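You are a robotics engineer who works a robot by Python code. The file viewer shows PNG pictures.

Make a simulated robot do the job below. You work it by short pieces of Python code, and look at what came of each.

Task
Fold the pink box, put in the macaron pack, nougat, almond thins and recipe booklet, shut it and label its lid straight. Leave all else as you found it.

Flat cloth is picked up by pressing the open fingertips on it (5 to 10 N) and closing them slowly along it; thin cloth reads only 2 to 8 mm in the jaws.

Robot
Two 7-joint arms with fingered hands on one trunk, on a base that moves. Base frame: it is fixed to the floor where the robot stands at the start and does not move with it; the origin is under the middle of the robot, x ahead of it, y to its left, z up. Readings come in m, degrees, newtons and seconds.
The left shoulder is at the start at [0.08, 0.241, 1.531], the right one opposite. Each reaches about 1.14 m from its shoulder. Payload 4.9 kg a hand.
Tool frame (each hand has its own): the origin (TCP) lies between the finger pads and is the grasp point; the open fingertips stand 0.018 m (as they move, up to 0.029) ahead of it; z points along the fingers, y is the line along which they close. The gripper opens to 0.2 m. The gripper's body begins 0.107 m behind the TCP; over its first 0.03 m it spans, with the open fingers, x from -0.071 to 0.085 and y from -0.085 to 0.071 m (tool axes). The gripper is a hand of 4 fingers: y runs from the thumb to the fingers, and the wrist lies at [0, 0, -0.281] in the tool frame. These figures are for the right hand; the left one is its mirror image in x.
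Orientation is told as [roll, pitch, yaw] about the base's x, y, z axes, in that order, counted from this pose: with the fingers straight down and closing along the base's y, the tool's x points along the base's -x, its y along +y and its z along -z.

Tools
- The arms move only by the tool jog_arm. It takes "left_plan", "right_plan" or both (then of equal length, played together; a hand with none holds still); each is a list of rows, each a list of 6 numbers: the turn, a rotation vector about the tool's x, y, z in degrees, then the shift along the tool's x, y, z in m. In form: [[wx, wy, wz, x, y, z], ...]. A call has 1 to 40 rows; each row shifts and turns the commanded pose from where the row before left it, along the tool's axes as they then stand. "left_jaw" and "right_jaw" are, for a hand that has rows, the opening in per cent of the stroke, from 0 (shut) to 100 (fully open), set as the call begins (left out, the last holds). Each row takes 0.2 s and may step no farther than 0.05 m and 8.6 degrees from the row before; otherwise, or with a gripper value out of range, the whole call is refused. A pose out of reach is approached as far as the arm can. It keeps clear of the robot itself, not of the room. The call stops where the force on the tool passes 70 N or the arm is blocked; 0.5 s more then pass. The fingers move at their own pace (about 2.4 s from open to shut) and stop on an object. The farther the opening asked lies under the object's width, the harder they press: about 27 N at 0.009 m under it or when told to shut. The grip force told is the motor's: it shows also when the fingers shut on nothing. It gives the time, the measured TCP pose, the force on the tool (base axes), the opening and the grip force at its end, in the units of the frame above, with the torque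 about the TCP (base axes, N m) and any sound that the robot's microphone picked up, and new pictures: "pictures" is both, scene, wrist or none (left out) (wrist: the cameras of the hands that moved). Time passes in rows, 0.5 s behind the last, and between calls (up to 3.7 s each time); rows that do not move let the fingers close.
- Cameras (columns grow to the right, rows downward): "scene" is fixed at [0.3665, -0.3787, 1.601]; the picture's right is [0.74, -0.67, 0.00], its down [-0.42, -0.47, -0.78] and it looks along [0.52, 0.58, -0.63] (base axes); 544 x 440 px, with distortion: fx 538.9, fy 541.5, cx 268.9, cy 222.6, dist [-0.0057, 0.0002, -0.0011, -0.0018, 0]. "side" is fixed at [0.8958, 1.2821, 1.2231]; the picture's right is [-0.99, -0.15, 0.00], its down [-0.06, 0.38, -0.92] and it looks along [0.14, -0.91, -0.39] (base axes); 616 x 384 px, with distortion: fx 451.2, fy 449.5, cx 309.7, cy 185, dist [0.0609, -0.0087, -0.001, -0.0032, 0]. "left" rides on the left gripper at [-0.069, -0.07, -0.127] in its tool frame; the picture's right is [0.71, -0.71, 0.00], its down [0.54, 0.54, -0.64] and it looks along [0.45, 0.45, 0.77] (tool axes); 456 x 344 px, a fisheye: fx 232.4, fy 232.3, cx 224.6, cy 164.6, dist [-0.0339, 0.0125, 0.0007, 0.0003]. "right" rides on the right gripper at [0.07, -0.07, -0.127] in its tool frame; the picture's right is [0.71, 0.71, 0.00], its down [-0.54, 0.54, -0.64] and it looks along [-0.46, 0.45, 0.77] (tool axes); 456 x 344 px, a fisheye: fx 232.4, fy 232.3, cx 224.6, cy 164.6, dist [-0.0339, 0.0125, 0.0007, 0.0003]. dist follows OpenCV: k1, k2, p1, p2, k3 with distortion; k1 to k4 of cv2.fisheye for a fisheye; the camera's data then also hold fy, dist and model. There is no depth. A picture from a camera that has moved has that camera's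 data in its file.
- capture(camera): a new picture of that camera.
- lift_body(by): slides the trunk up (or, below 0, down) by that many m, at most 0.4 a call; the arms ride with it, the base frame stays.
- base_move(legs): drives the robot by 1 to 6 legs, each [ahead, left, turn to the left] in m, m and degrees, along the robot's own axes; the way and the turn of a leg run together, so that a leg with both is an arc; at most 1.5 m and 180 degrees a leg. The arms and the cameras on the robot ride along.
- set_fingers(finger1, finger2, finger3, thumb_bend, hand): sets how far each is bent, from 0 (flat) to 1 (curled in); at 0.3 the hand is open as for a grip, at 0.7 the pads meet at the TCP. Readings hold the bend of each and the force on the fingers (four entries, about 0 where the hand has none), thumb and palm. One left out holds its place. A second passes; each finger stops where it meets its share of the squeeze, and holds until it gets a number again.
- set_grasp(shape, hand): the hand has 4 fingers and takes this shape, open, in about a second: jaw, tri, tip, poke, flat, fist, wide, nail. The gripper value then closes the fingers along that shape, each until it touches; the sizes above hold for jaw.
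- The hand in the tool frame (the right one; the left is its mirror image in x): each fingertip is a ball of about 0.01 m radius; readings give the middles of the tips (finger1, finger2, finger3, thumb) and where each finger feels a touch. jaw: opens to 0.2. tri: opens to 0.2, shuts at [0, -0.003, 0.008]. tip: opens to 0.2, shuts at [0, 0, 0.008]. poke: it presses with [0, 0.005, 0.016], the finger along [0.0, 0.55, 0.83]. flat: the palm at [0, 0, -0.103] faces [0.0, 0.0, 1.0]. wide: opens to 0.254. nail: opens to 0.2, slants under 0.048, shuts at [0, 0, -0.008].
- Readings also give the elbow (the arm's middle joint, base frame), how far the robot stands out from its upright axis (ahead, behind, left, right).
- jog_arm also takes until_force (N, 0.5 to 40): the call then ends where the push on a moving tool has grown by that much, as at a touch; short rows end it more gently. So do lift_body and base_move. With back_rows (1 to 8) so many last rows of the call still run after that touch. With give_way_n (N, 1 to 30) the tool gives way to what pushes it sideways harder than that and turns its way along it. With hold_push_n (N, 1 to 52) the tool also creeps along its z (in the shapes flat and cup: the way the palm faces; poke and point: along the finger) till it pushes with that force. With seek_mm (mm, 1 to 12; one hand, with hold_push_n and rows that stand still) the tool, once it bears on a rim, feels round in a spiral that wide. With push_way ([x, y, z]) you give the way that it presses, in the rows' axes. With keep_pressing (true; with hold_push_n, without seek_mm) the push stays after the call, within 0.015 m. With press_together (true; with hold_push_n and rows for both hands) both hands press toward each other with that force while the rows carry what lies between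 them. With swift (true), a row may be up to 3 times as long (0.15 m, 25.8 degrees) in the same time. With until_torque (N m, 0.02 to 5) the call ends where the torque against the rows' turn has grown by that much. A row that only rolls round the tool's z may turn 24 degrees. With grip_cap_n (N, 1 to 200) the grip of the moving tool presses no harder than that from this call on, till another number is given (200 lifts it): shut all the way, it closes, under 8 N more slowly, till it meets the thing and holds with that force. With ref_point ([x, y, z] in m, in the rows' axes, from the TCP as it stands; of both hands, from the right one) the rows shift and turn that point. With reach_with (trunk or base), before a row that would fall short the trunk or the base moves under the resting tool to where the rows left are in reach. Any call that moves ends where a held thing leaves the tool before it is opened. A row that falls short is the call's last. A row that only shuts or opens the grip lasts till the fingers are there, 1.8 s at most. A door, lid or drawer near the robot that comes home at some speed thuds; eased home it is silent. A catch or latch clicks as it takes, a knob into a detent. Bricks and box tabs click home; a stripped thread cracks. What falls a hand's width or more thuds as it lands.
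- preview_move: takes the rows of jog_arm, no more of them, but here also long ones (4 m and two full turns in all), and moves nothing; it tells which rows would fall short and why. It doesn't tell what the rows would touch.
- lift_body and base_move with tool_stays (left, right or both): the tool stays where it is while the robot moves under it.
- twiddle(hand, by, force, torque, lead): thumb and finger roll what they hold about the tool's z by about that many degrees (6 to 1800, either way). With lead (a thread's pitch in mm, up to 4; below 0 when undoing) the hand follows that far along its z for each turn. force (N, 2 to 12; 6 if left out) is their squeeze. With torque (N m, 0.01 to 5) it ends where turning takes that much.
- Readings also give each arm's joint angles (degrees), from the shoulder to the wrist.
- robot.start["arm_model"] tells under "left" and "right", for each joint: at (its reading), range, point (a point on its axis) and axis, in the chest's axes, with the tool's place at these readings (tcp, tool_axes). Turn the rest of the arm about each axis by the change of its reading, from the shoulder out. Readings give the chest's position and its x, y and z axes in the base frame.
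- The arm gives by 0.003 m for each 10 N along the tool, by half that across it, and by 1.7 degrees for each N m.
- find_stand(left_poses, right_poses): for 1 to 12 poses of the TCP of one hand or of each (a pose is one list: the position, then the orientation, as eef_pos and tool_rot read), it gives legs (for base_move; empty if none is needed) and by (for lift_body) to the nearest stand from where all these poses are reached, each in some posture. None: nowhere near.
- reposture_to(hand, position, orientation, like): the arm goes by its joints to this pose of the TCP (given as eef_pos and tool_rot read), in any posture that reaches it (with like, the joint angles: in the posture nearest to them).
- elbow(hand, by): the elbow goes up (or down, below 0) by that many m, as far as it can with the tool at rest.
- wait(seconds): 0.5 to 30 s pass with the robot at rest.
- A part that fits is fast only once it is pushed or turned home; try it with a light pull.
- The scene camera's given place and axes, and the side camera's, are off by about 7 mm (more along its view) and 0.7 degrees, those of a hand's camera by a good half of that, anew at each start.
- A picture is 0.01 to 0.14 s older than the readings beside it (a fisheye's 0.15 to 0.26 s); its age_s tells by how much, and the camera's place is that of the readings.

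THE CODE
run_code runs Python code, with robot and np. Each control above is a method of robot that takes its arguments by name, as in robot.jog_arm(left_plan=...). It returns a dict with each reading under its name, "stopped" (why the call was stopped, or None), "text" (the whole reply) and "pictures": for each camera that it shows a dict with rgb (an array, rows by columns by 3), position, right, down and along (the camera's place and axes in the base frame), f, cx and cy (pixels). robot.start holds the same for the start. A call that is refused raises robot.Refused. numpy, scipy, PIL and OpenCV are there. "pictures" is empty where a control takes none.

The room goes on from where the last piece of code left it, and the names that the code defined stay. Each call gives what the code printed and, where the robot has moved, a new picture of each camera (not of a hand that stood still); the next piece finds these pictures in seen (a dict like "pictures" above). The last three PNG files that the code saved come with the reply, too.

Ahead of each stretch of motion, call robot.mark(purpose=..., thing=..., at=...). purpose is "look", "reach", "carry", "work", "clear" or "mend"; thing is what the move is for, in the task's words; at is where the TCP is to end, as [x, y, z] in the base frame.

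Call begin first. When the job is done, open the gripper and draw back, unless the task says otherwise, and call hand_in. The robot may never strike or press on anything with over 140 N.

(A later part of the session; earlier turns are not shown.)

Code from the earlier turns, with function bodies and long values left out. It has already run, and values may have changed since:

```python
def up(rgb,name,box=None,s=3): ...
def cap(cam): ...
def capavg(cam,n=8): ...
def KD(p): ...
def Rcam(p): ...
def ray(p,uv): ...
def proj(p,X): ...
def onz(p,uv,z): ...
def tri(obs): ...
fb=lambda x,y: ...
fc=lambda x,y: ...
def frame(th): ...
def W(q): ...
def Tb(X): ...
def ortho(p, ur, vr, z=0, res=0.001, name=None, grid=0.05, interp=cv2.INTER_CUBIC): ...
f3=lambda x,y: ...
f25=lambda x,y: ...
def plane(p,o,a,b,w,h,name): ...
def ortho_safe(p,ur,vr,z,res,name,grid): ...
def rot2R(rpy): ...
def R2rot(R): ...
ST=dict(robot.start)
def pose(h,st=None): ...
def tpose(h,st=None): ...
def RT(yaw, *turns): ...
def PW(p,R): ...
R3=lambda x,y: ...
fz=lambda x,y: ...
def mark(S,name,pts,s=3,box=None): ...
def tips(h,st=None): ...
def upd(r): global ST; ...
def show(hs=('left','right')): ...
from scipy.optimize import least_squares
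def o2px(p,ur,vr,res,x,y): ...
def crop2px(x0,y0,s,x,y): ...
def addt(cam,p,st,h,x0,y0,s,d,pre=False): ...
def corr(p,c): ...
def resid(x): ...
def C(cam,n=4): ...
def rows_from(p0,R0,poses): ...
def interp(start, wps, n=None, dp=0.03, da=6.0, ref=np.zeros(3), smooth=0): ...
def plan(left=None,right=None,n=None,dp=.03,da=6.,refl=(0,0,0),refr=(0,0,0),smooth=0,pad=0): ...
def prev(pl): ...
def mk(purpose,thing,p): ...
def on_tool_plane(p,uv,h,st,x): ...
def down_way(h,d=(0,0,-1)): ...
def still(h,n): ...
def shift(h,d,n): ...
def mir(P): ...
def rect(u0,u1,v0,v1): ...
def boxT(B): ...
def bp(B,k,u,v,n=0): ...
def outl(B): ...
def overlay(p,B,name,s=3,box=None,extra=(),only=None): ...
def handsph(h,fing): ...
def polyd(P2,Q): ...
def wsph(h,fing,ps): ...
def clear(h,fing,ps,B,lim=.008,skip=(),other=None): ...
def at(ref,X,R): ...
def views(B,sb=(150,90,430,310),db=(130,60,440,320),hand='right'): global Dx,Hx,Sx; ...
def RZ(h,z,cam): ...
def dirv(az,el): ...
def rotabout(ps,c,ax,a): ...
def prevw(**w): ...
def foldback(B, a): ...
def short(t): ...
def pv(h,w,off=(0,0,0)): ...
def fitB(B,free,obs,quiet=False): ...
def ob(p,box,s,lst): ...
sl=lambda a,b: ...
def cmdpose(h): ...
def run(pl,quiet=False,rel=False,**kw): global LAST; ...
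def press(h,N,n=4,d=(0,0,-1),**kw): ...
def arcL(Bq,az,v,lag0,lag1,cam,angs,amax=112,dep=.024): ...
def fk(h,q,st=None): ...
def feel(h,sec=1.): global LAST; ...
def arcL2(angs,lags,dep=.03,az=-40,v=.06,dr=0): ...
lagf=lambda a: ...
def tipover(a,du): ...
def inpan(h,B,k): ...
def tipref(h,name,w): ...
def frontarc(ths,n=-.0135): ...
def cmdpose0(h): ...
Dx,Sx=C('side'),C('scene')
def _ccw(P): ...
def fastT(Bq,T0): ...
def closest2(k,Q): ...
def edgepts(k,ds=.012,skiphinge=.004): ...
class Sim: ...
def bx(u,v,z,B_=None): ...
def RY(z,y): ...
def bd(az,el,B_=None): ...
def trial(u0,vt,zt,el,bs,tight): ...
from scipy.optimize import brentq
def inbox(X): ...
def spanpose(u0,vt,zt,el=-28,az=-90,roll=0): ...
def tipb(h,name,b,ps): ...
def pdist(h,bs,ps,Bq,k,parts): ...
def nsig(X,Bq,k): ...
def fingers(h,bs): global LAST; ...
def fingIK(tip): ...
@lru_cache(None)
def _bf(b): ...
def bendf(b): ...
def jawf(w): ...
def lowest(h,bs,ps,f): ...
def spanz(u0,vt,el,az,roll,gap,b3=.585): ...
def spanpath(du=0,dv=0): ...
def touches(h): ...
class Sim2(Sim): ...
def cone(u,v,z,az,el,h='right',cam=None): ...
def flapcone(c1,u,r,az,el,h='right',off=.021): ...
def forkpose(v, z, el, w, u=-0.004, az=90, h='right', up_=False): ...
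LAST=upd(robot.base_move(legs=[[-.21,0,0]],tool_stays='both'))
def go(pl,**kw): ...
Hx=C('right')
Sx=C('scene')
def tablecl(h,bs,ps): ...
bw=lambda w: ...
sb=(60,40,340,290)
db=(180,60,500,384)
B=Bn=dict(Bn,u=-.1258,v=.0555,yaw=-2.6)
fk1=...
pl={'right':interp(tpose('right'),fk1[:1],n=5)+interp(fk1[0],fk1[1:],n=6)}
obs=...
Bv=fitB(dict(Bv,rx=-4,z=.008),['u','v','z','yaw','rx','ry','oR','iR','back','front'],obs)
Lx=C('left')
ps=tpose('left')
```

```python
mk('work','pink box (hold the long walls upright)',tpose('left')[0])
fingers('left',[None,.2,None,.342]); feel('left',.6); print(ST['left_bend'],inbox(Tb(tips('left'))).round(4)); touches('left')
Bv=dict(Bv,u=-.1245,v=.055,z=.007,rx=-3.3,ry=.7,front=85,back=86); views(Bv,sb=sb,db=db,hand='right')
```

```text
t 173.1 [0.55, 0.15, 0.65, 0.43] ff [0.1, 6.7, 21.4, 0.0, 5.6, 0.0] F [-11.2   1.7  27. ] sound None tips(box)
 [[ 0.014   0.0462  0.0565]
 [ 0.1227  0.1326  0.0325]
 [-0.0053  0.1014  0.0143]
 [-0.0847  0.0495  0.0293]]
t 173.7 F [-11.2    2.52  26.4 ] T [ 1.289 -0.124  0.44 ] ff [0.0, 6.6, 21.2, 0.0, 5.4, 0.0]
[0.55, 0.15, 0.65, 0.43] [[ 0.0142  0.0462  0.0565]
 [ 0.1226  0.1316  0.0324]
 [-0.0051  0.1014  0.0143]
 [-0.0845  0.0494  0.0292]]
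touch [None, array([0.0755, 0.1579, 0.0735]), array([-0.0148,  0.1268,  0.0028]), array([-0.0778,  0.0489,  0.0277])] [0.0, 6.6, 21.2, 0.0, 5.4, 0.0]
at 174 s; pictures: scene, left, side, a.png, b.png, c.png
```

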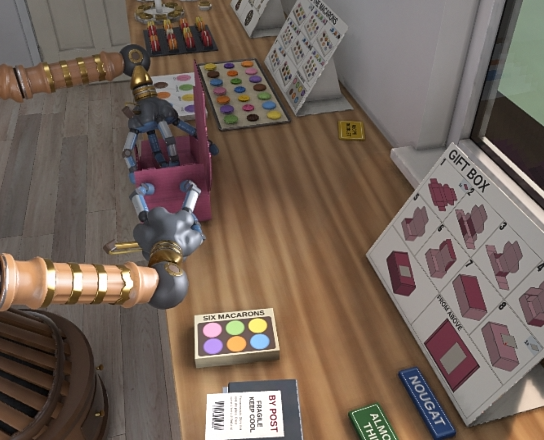

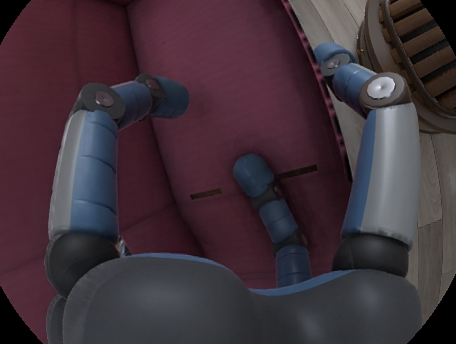

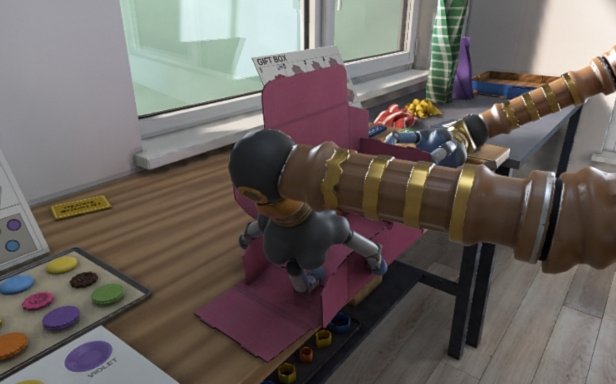

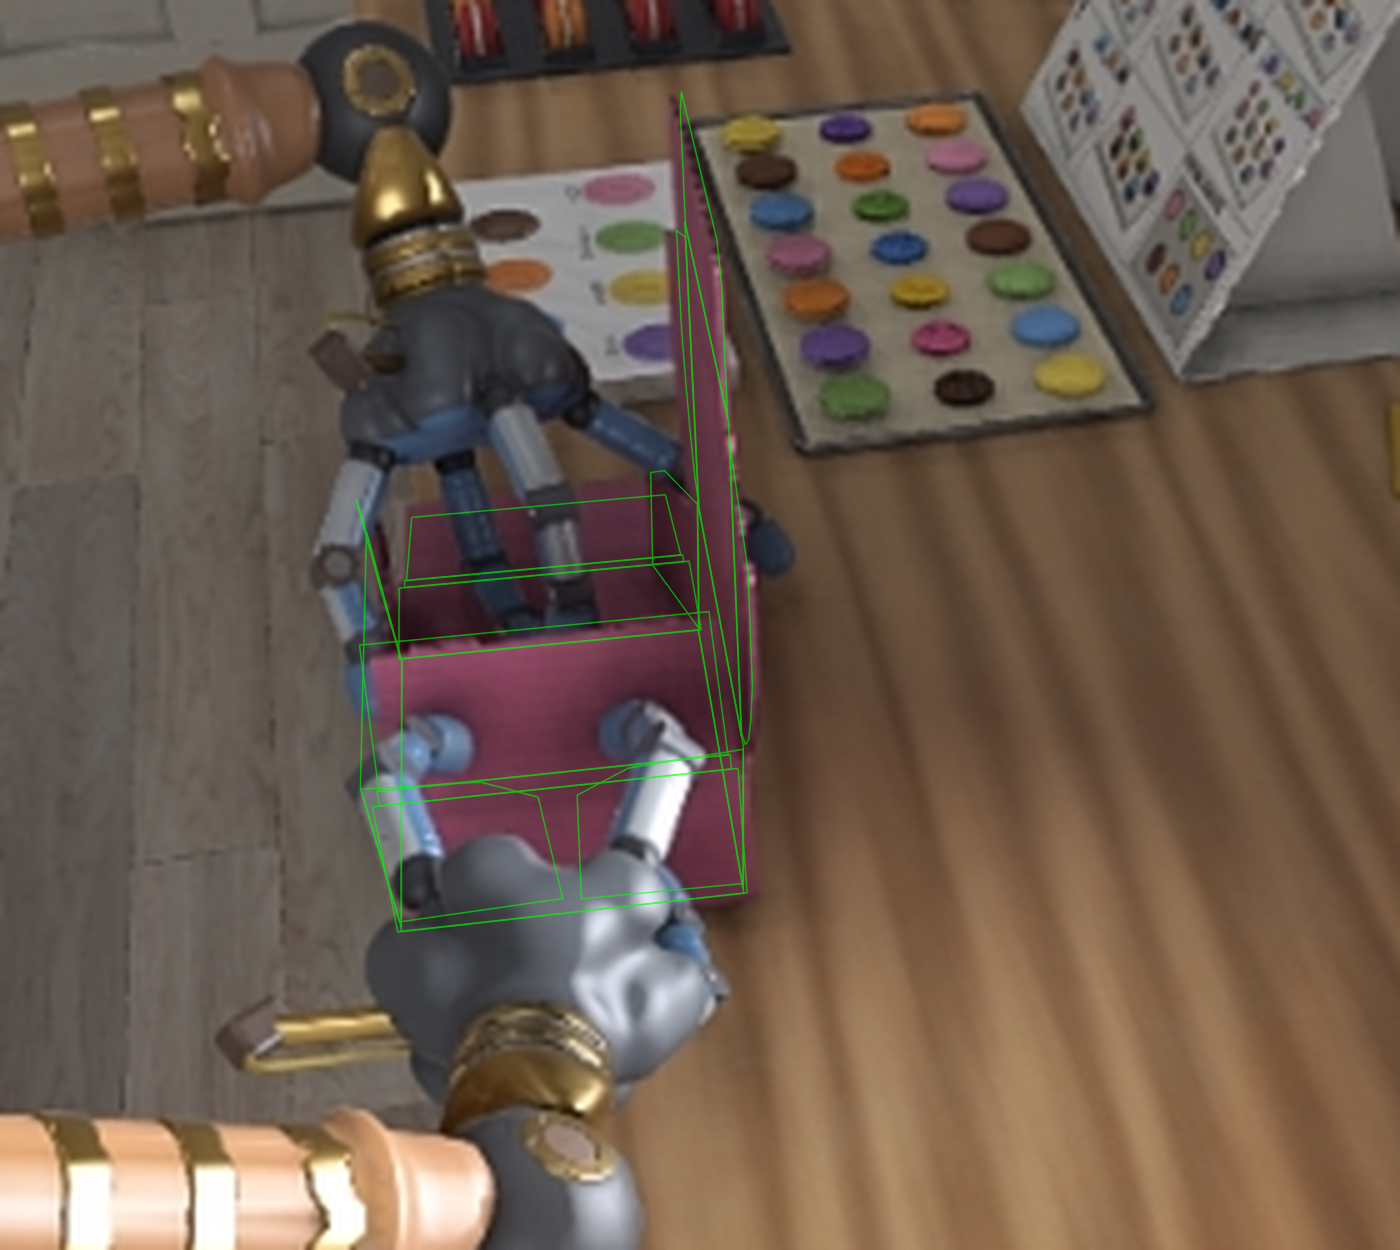

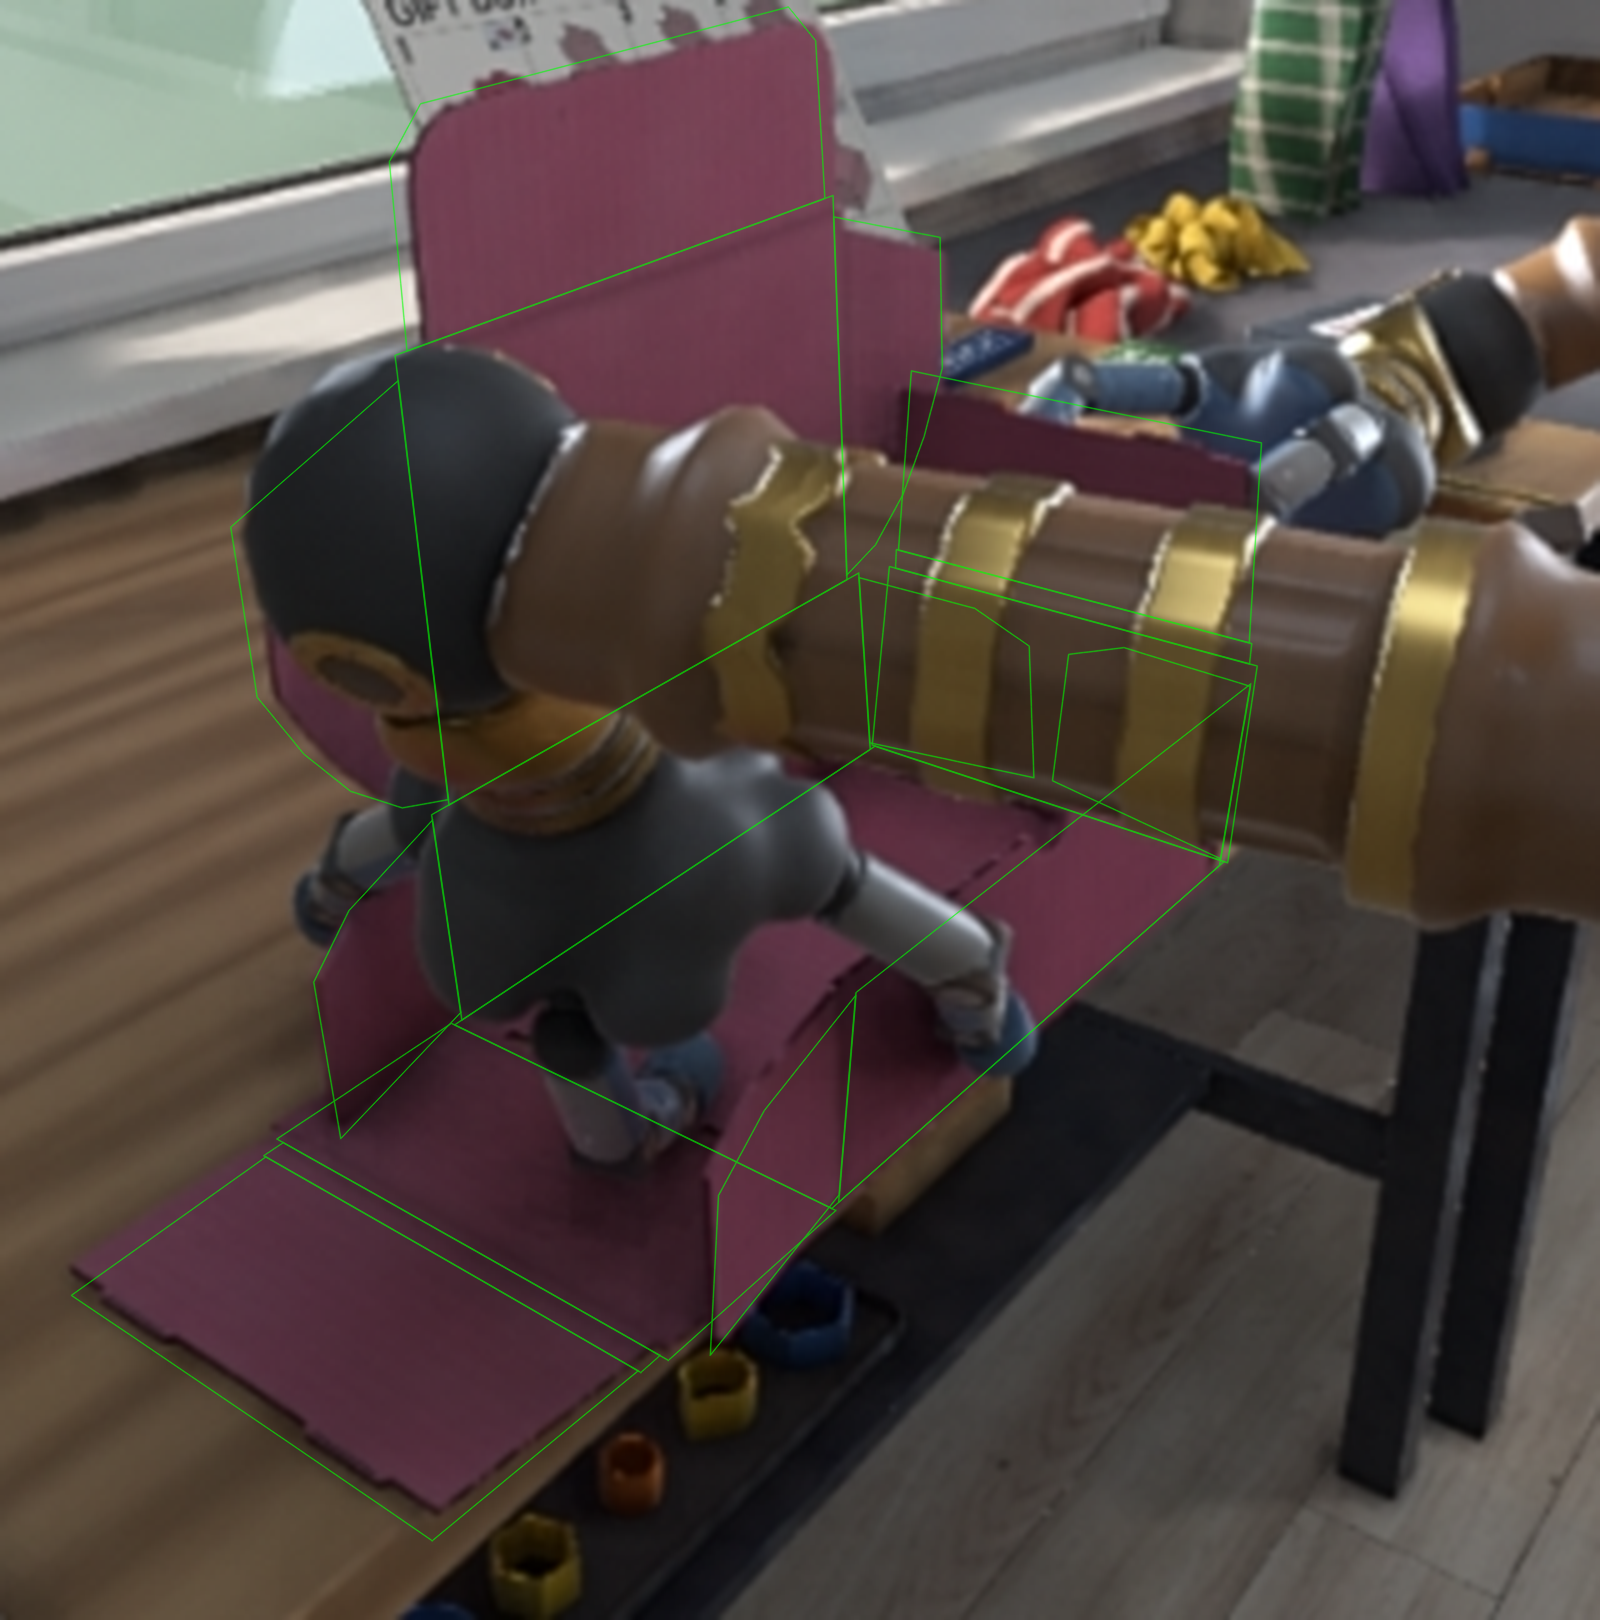

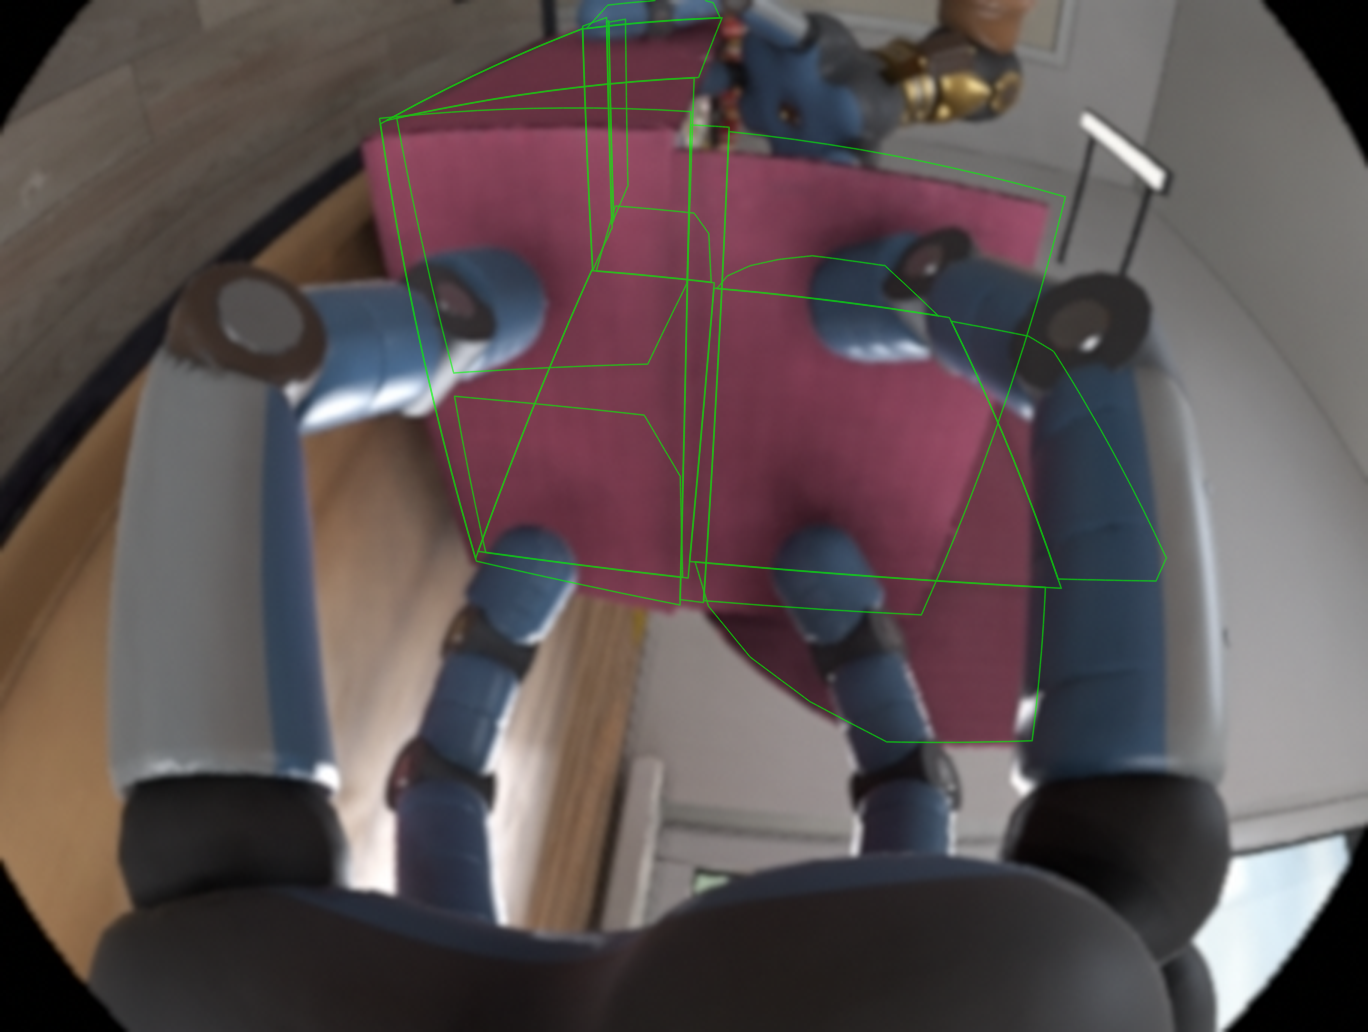

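```python
print(ST['left_fingertips'],ST['left_bend'],ST['left_grip_width'],ST['left_finger_force'],ST['left_shape'])
print(LAST['text'][:900])
obs=ob(Sx,sb,5,[((373,657),('iR',-.073,-.284,0)),((757,902),('base',.0785,-.1235,0)),((668,232),('wL',.279,.182,0))])
obs+=ob(Dx,db,5,[((898,390),('iR',.073,-.284,0)),((943,252),('wR',.279,-.182,0)),((836,222),('lid',.311,-.112,0)),((706,1172),('eFL',-.138,.195,0)),((722,1340),('eFL',-.0815,.195,0)),((805,1020),('front',-.156,.12,0))])
obs+=ob(Hx,(0,0),3,[((364,146),('oR',-.08,-.1235,0)),((675,130),('oR',-.08,-.201,0)),((1047,207),('iR',-.073,-.284,0)),((672,613),('oR',.08,-.201,0))])
Lx=C('left'); obs+=ob(Lx,(0,0),1,[((205.5,194),('base',.042,.116,.001))])
def fitT(Bv,free,obs):
    def mkB(x): 
        d=dict(Bv,**{k:(a*.001 if k in 'uv' else a) for k,a in zip(free,x)}); d['z']=-.1235*np.sin(np.radians(min(d['rx'],0)))+.0785*abs(np.sin(np.radians(d['ry']))); return d
    x0=np.array([Bv.get(k,0)*(1000 if k in 'uv' else 1) for k in free],float)
    s=least_squares(lambda x:np.concatenate([proj(p,W(bp(mkB(x),*pt)))-uv for p,uv,pt in obs]+[1e-3*(x-x0)]),x0); d=mkB(s.x)
    print({k:round(float(d[k]),4) for k in free+['z']},np.hypot(*s.fun[:2*len(obs)].reshape(-1,2).T).round(1)); return d
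Bv=fitT(dict(Bv,ry=0),['u','v','yaw','rx','oR','iR','back','front','eFL'],obs)
```

```text
[[-0.0471, 0.0004, 0.0086], [-0.0007, 0.132, -0.0042], [0.0249, 0.0023, 0.0044], [0.0003, -0.0904, 0.0096]] [0.55, 0.15, 0.65, 0.43] 0.0871 16.0 fingers
t: 173.7
left_eef_pos: [0.963, 0.6565, 0.8335]
left_tool_rot: [-2.7, -39.1, -100.1]
left_force: [-8.6, 7.6, 26.4]
left_mean force: [-8.59, 6.95, 26.67]
left_torque: [1.07, -0.73, 0.44]
left_grip_width: 0.0871
left_finger_force: 16.0
left_shape: fingers
left_bend: [0.55, 0.15, 0.65, 0.43]
left_finger forces: [0.0, 6.6, 21.2, 0.0, 5.4, 0.0]
left_fingertips: [[-0.0471, 0.0004, 0.0086], [-0.0007, 0.132, -0.0042], [0.0249, 0.0023, 0.0044], [0.0003, -0.0904, 0.0096]]
left_touch: [-, [0.0057, 0.095, -0.0607], [0.0533, 0.0021, -0.0038], [-0.001, -0.0842, 0.0123]]
left_joint angles: [-31.8, 4.8, 43.4, 87.1, 35.9, -88.8, 5.7]
left_elbow: [0.6107, 0.9506, 1.0893]
right_eef_pos: [0.8287, 0.4478, 0.8925]
right_tool_rot: [78.7, 44.2, -43.4]
right_force: [-0.3, -0.1, -0.2]
right_mean force: [-0.47, -1.14, -0.2]
right_torque: [0.04, 0.02, 0.05]
right_grip_width: 0.0852
right_finger_force: 0.0
right_shap
{'u': -0.1211, 'v': 0.0559, 'yaw': -1.9912, 'rx': -2.4224, 'oR': 81.3681, 'iR': 1.8773, 'back': 87.1254, 'front': 95.2124, 'eFL': -10.9421, 'z': 0.0052} [0.9 1.9 1.4 2.7 1.6 4.3 0.8 2.2 9.2 2.  2.8 1.  1.7 1.3]
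at 174 s; pictures: none, as the robot has not moved
```

```python
B2=dict(Bv,u=-.1245,v=.0555,yaw=-2.4,front=90,back=87,eFL=-8)
overlay(Lx,B2,'b.png',4,extra=[bp(B2,'base',a,.116,.001) for a in(-.058,-.026,.026,.058)]); up(Dx['rgb'],'a.png',(290,215,440,345),10)
```

```text
at 174 s; pictures: b.png, a.png
```

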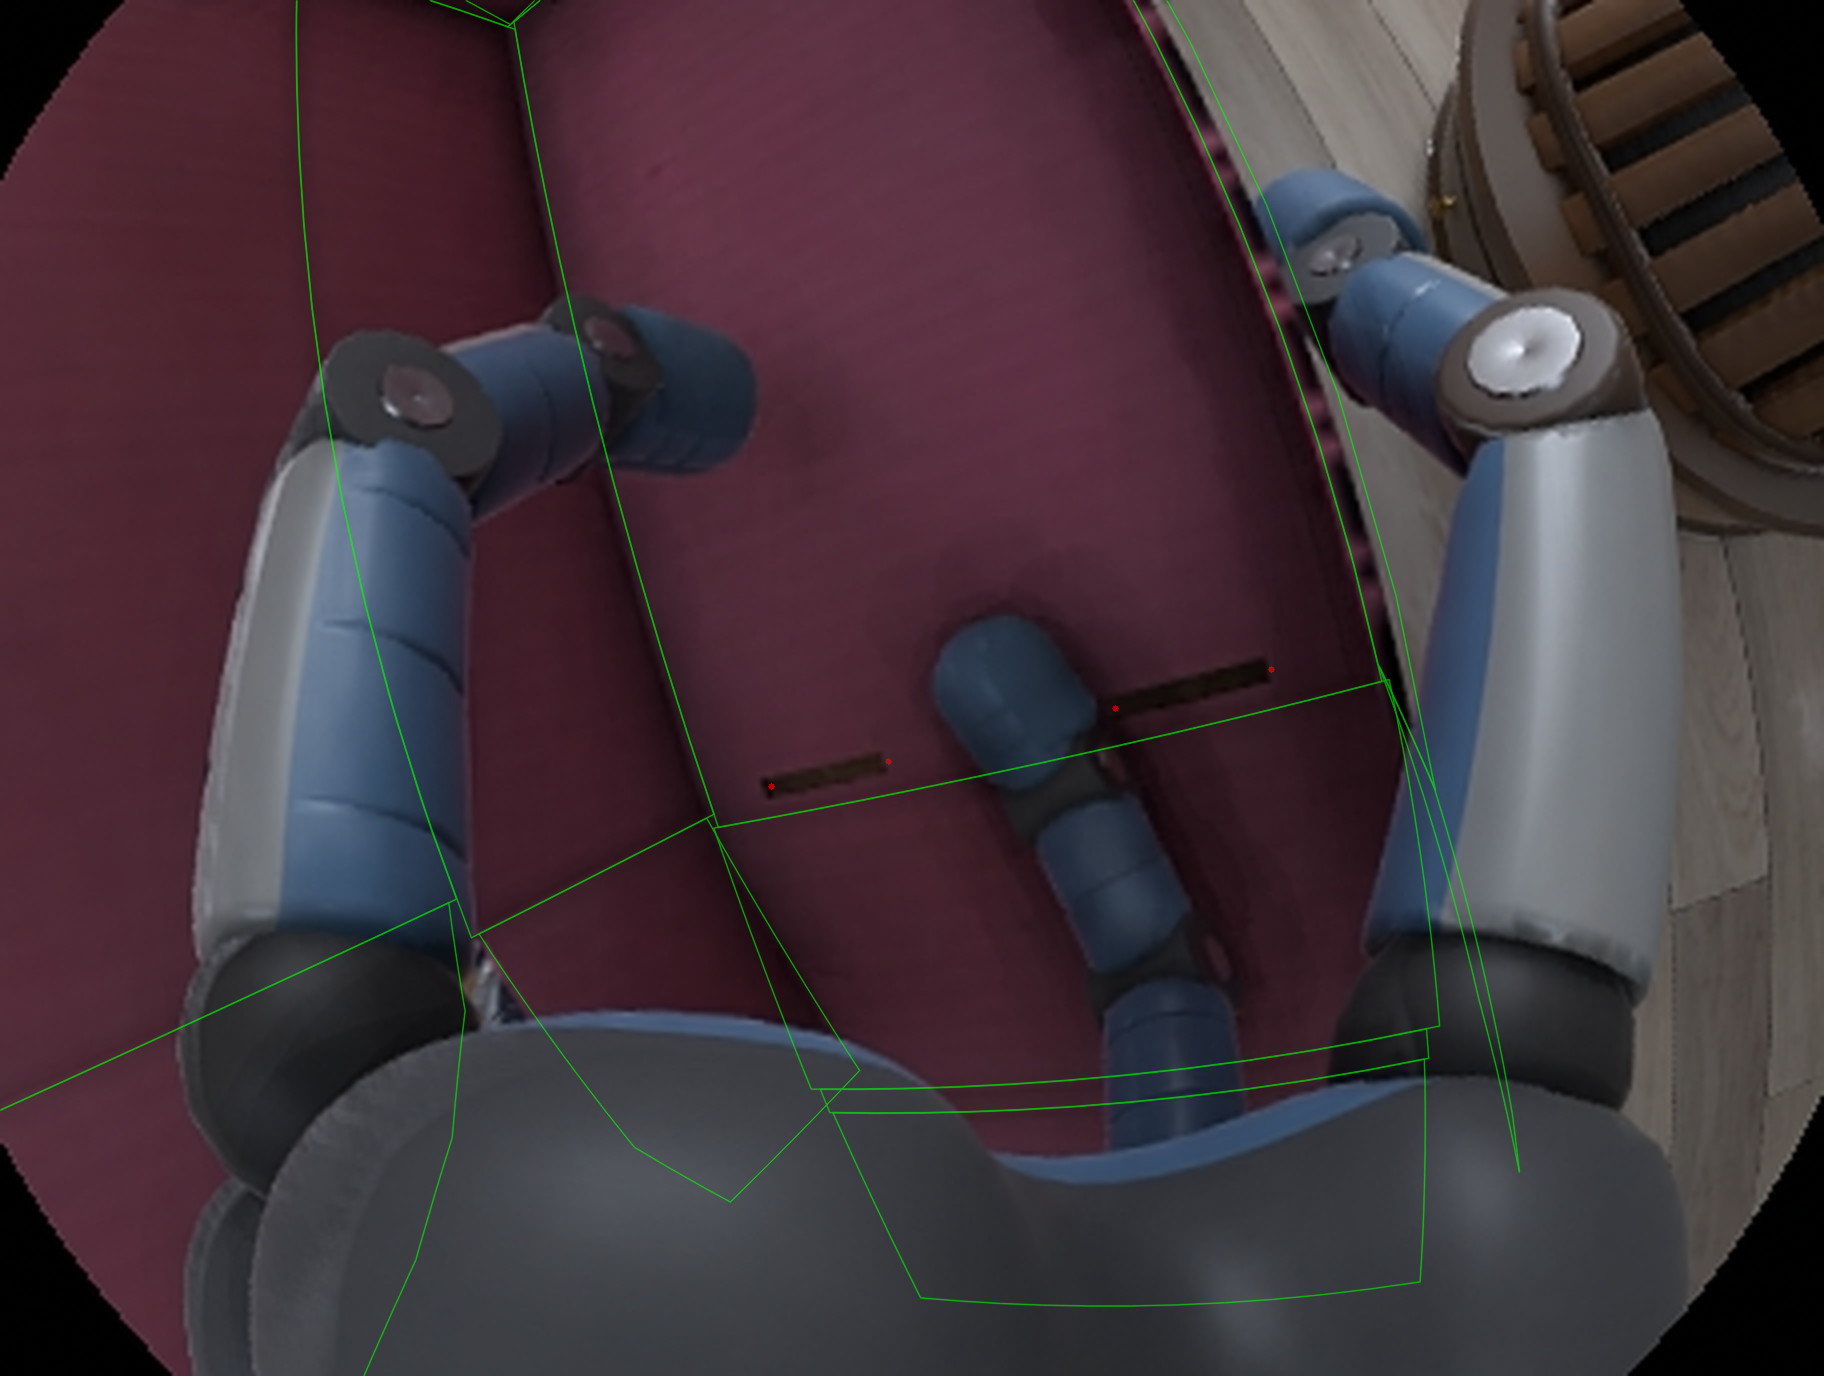

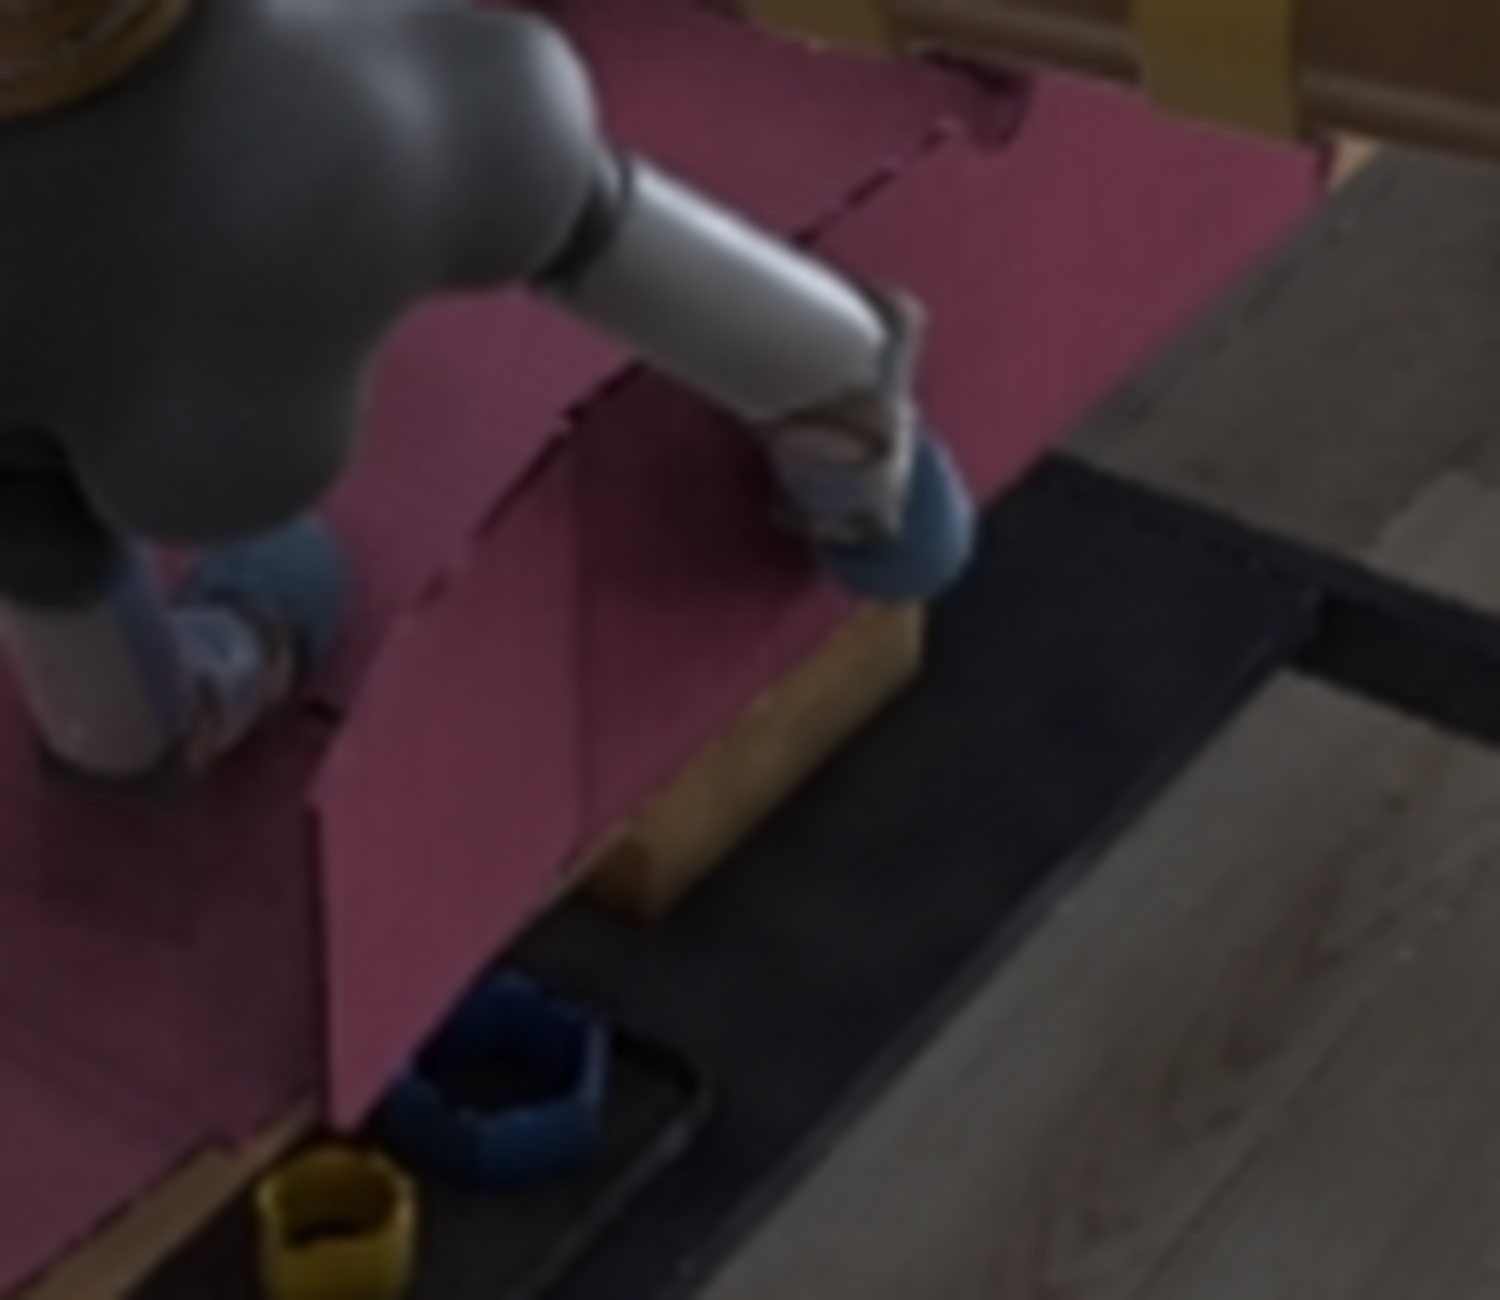

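```python
fingers('left',[None,None,None,.322]); print(ST['left_fingertips']); touches('left')
Lx=C('left'); B2=dict(B2,front=87); overlay(Lx,B2,'b.png',4,extra=[bp(B2,'base',a,.116,.001) for a in(-.058,-.026,.026,.058)]); Hx=C('right'); overlay(Hx,B2,'c.png',3)
```

```text
t 175.0 [0.55, 0.16, 0.65, 0.27] ff [0.0, 5.1, 19.1, 0.0, 0.2, 0.1] F [-3.5  4.7 24.6] sound None tips(box)
 [[ 0.0157  0.0461  0.0568]
 [ 0.124   0.129   0.0308]
 [-0.0058  0.1009  0.0155]
 [-0.1189  0.0431  0.038 ]]
[[-0.0471, 0.0004, 0.0086], [-0.0005, 0.1308, -0.0018], [0.0246, -0.0004, 0.0035], [-0.0004, -0.127, 0.0005]]
touch [None, array([0.0754, 0.1554, 0.0737]), array([-0.0152,  0.1253,  0.0028]), None] [0.0, 5.1, 19.1, 0.0, 0.2, 0.1]
at 175 s; pictures: scene, left, side, b.png, c.png
```

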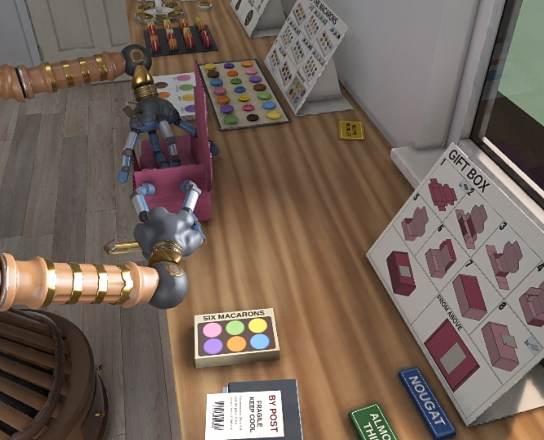

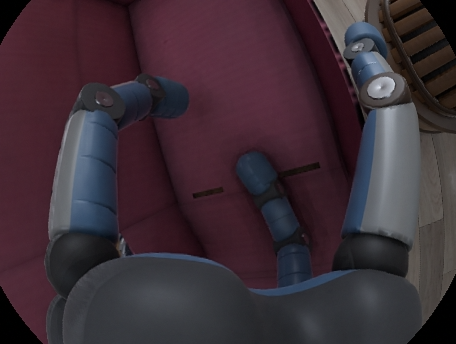

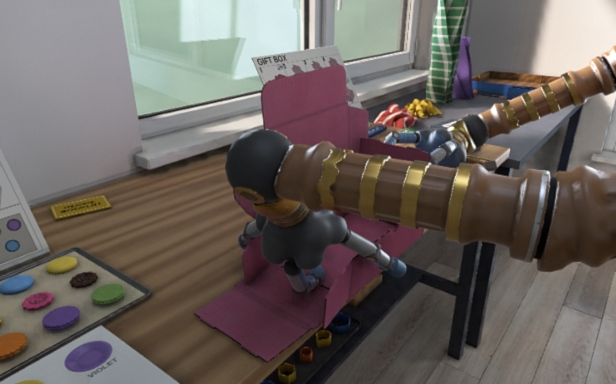

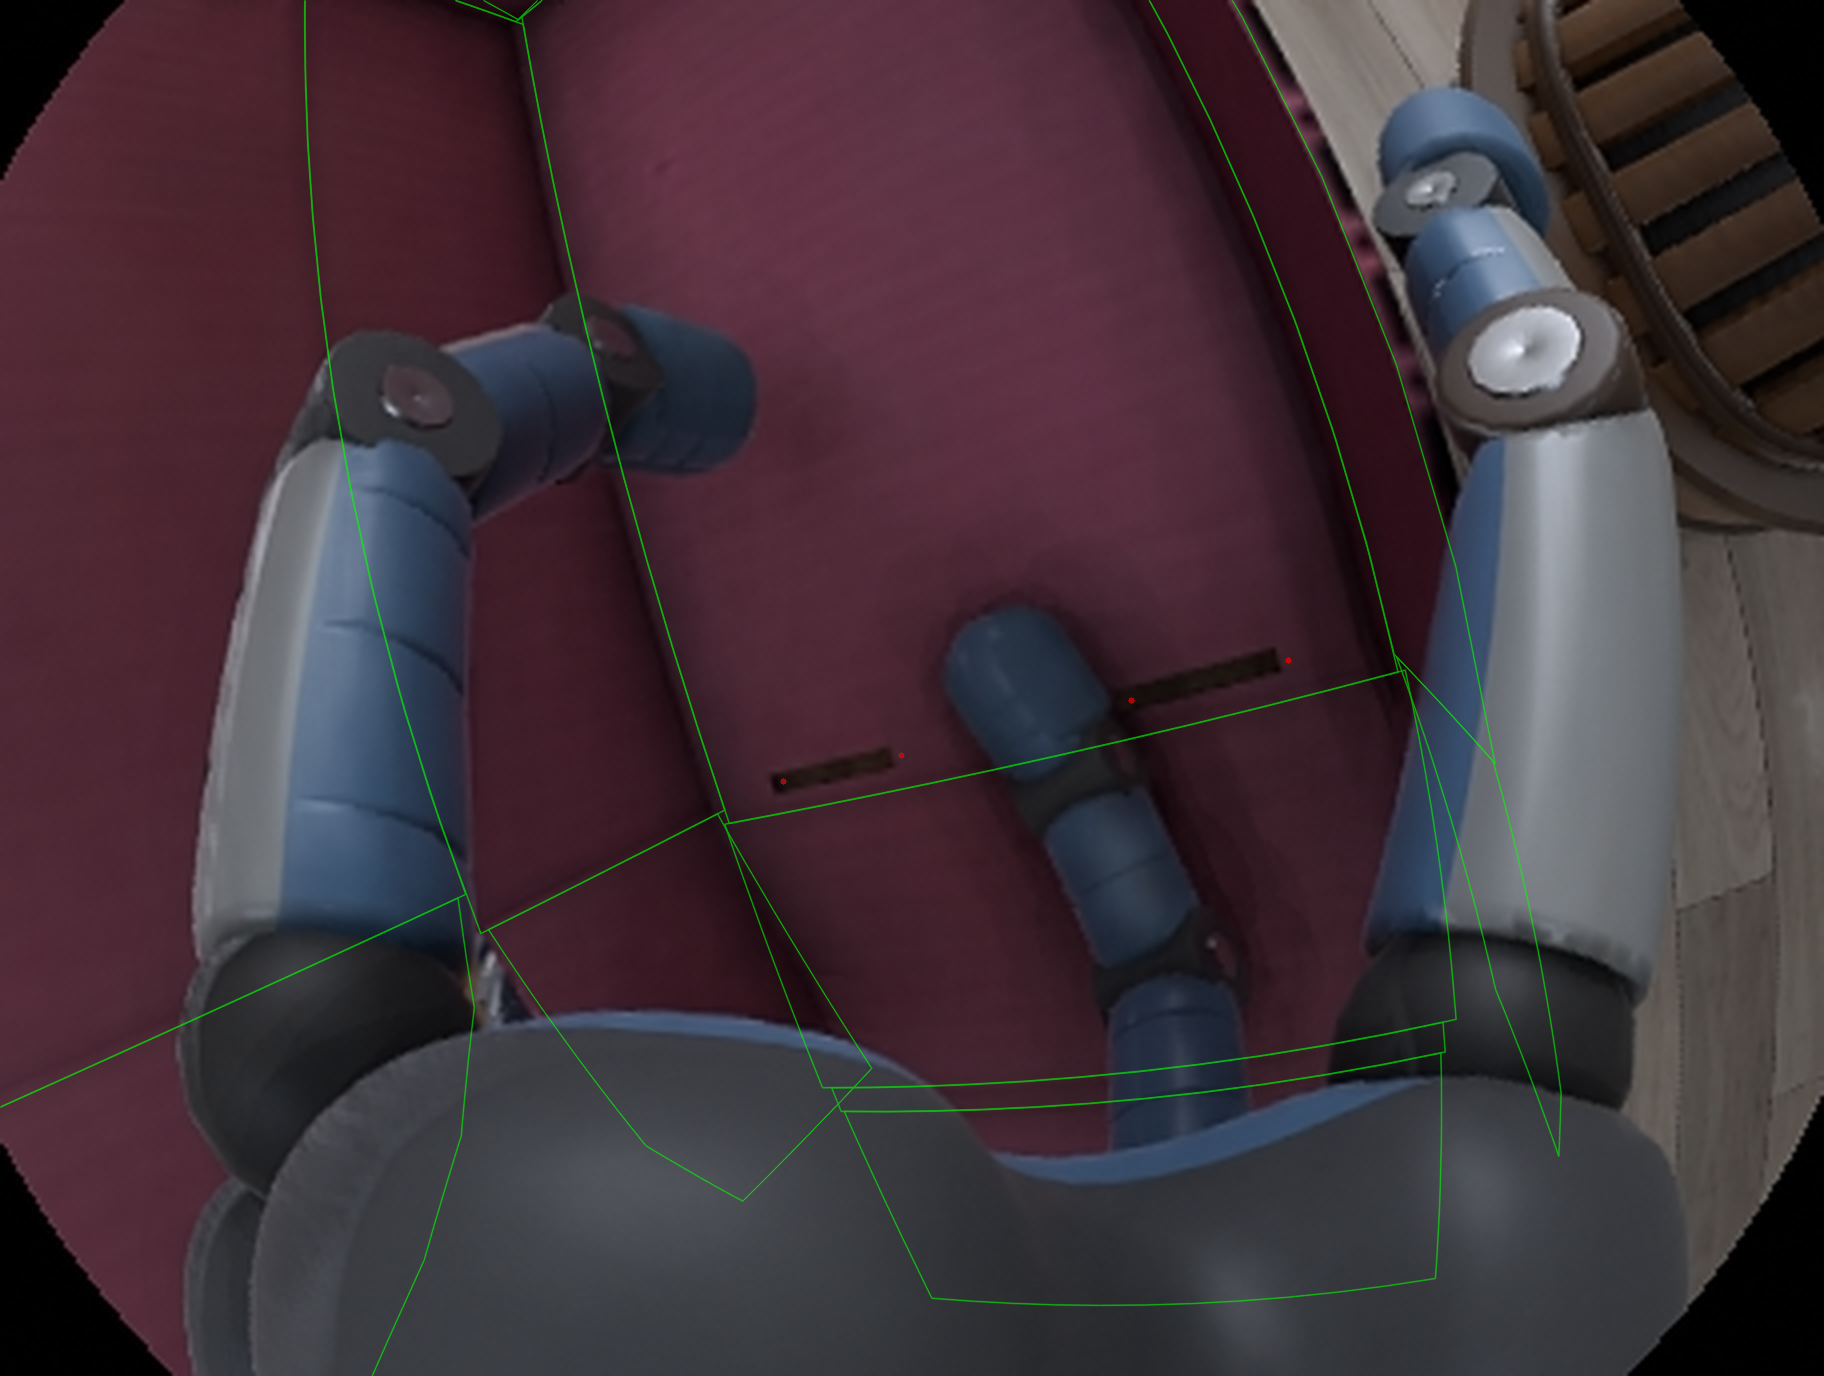

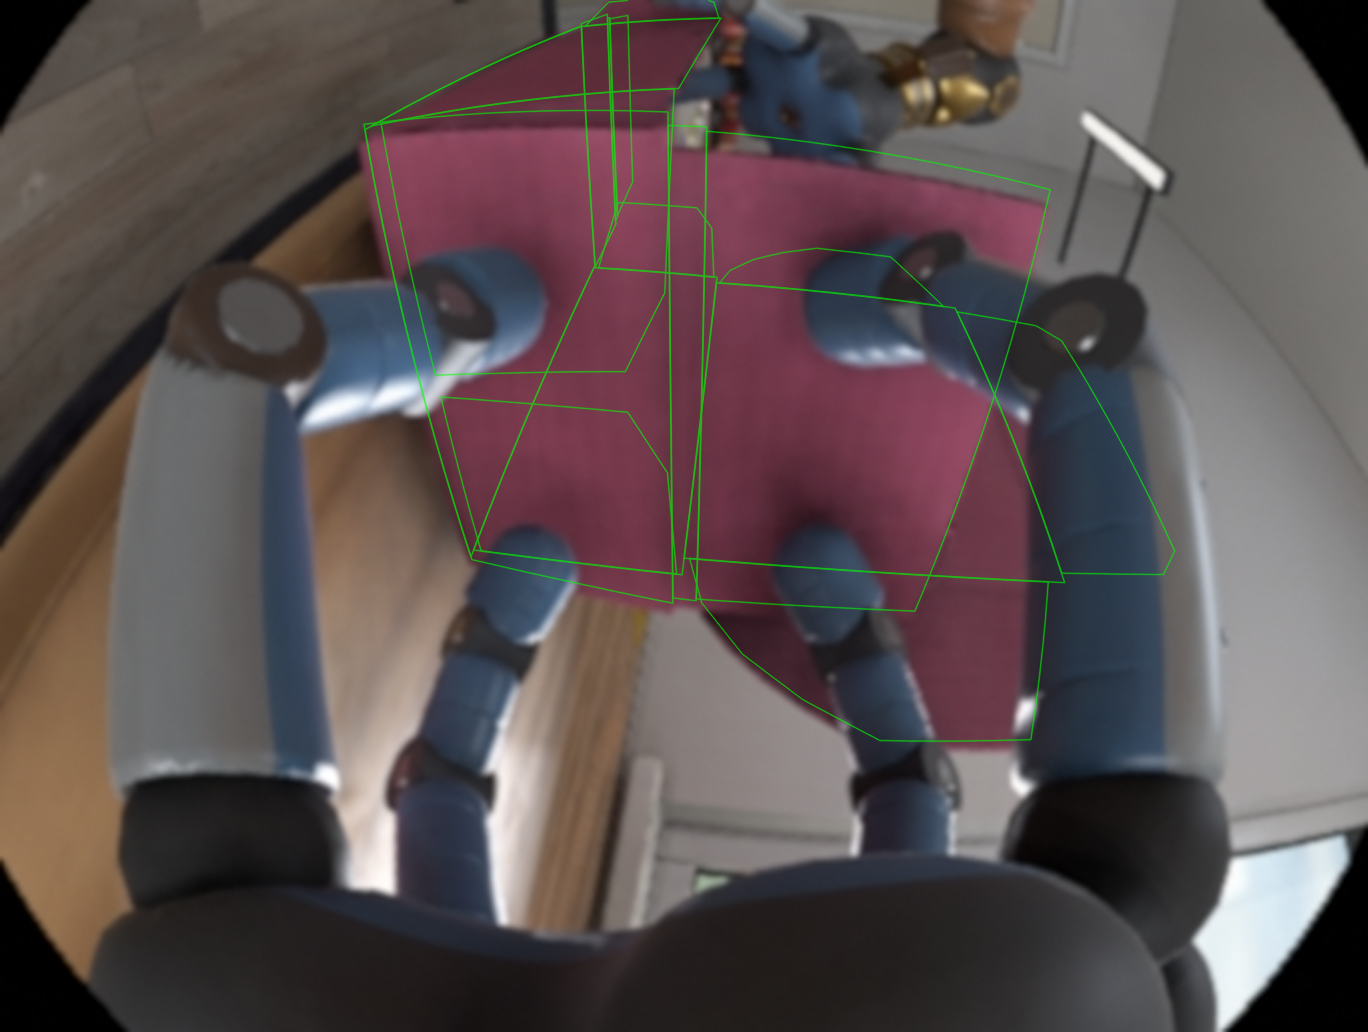

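```python
feel('left',.6); print(ST['left_fingertips'],ST['left_bend']); touches('left')
Sx,Dx,Hx,Lx=C('scene'),C('side'),C('right'),C('left')
B2=dict(B2,u=-.1222,front=85,yaw=-2.)
overlay(Lx,B2,'b.png',3,extra=[bp(B2,'base',a,.116,.001) for a in(-.058,-.026,.026,.058)]); overlay(Hx,B2,'c.png',4); overlay(Sx,B2,'a.png',8,(110,110,240,250))
```

```text
t 175.6 F [-4.89  3.7  25.1 ] T [1.18  0.033 0.29 ] ff [0.0, 5.4, 19.7, 0.0, 0.1, 0.1]
[[-0.0471, 0.0004, 0.0086], [-0.0005, 0.1308, -0.0018], [0.026, 0.0006, 0.0037], [0.0001, -0.1226, 0.0034]] [0.55, 0.16, 0.65, 0.31]
touch [None, array([0.0777, 0.156 , 0.0735]), array([-0.0135,  0.1254,  0.003 ]), None] [0.0, 5.4, 19.7, 0.0, 0.1, 0.1]
at 176 s; pictures: scene, left, side, b.png, c.png, a.png
```

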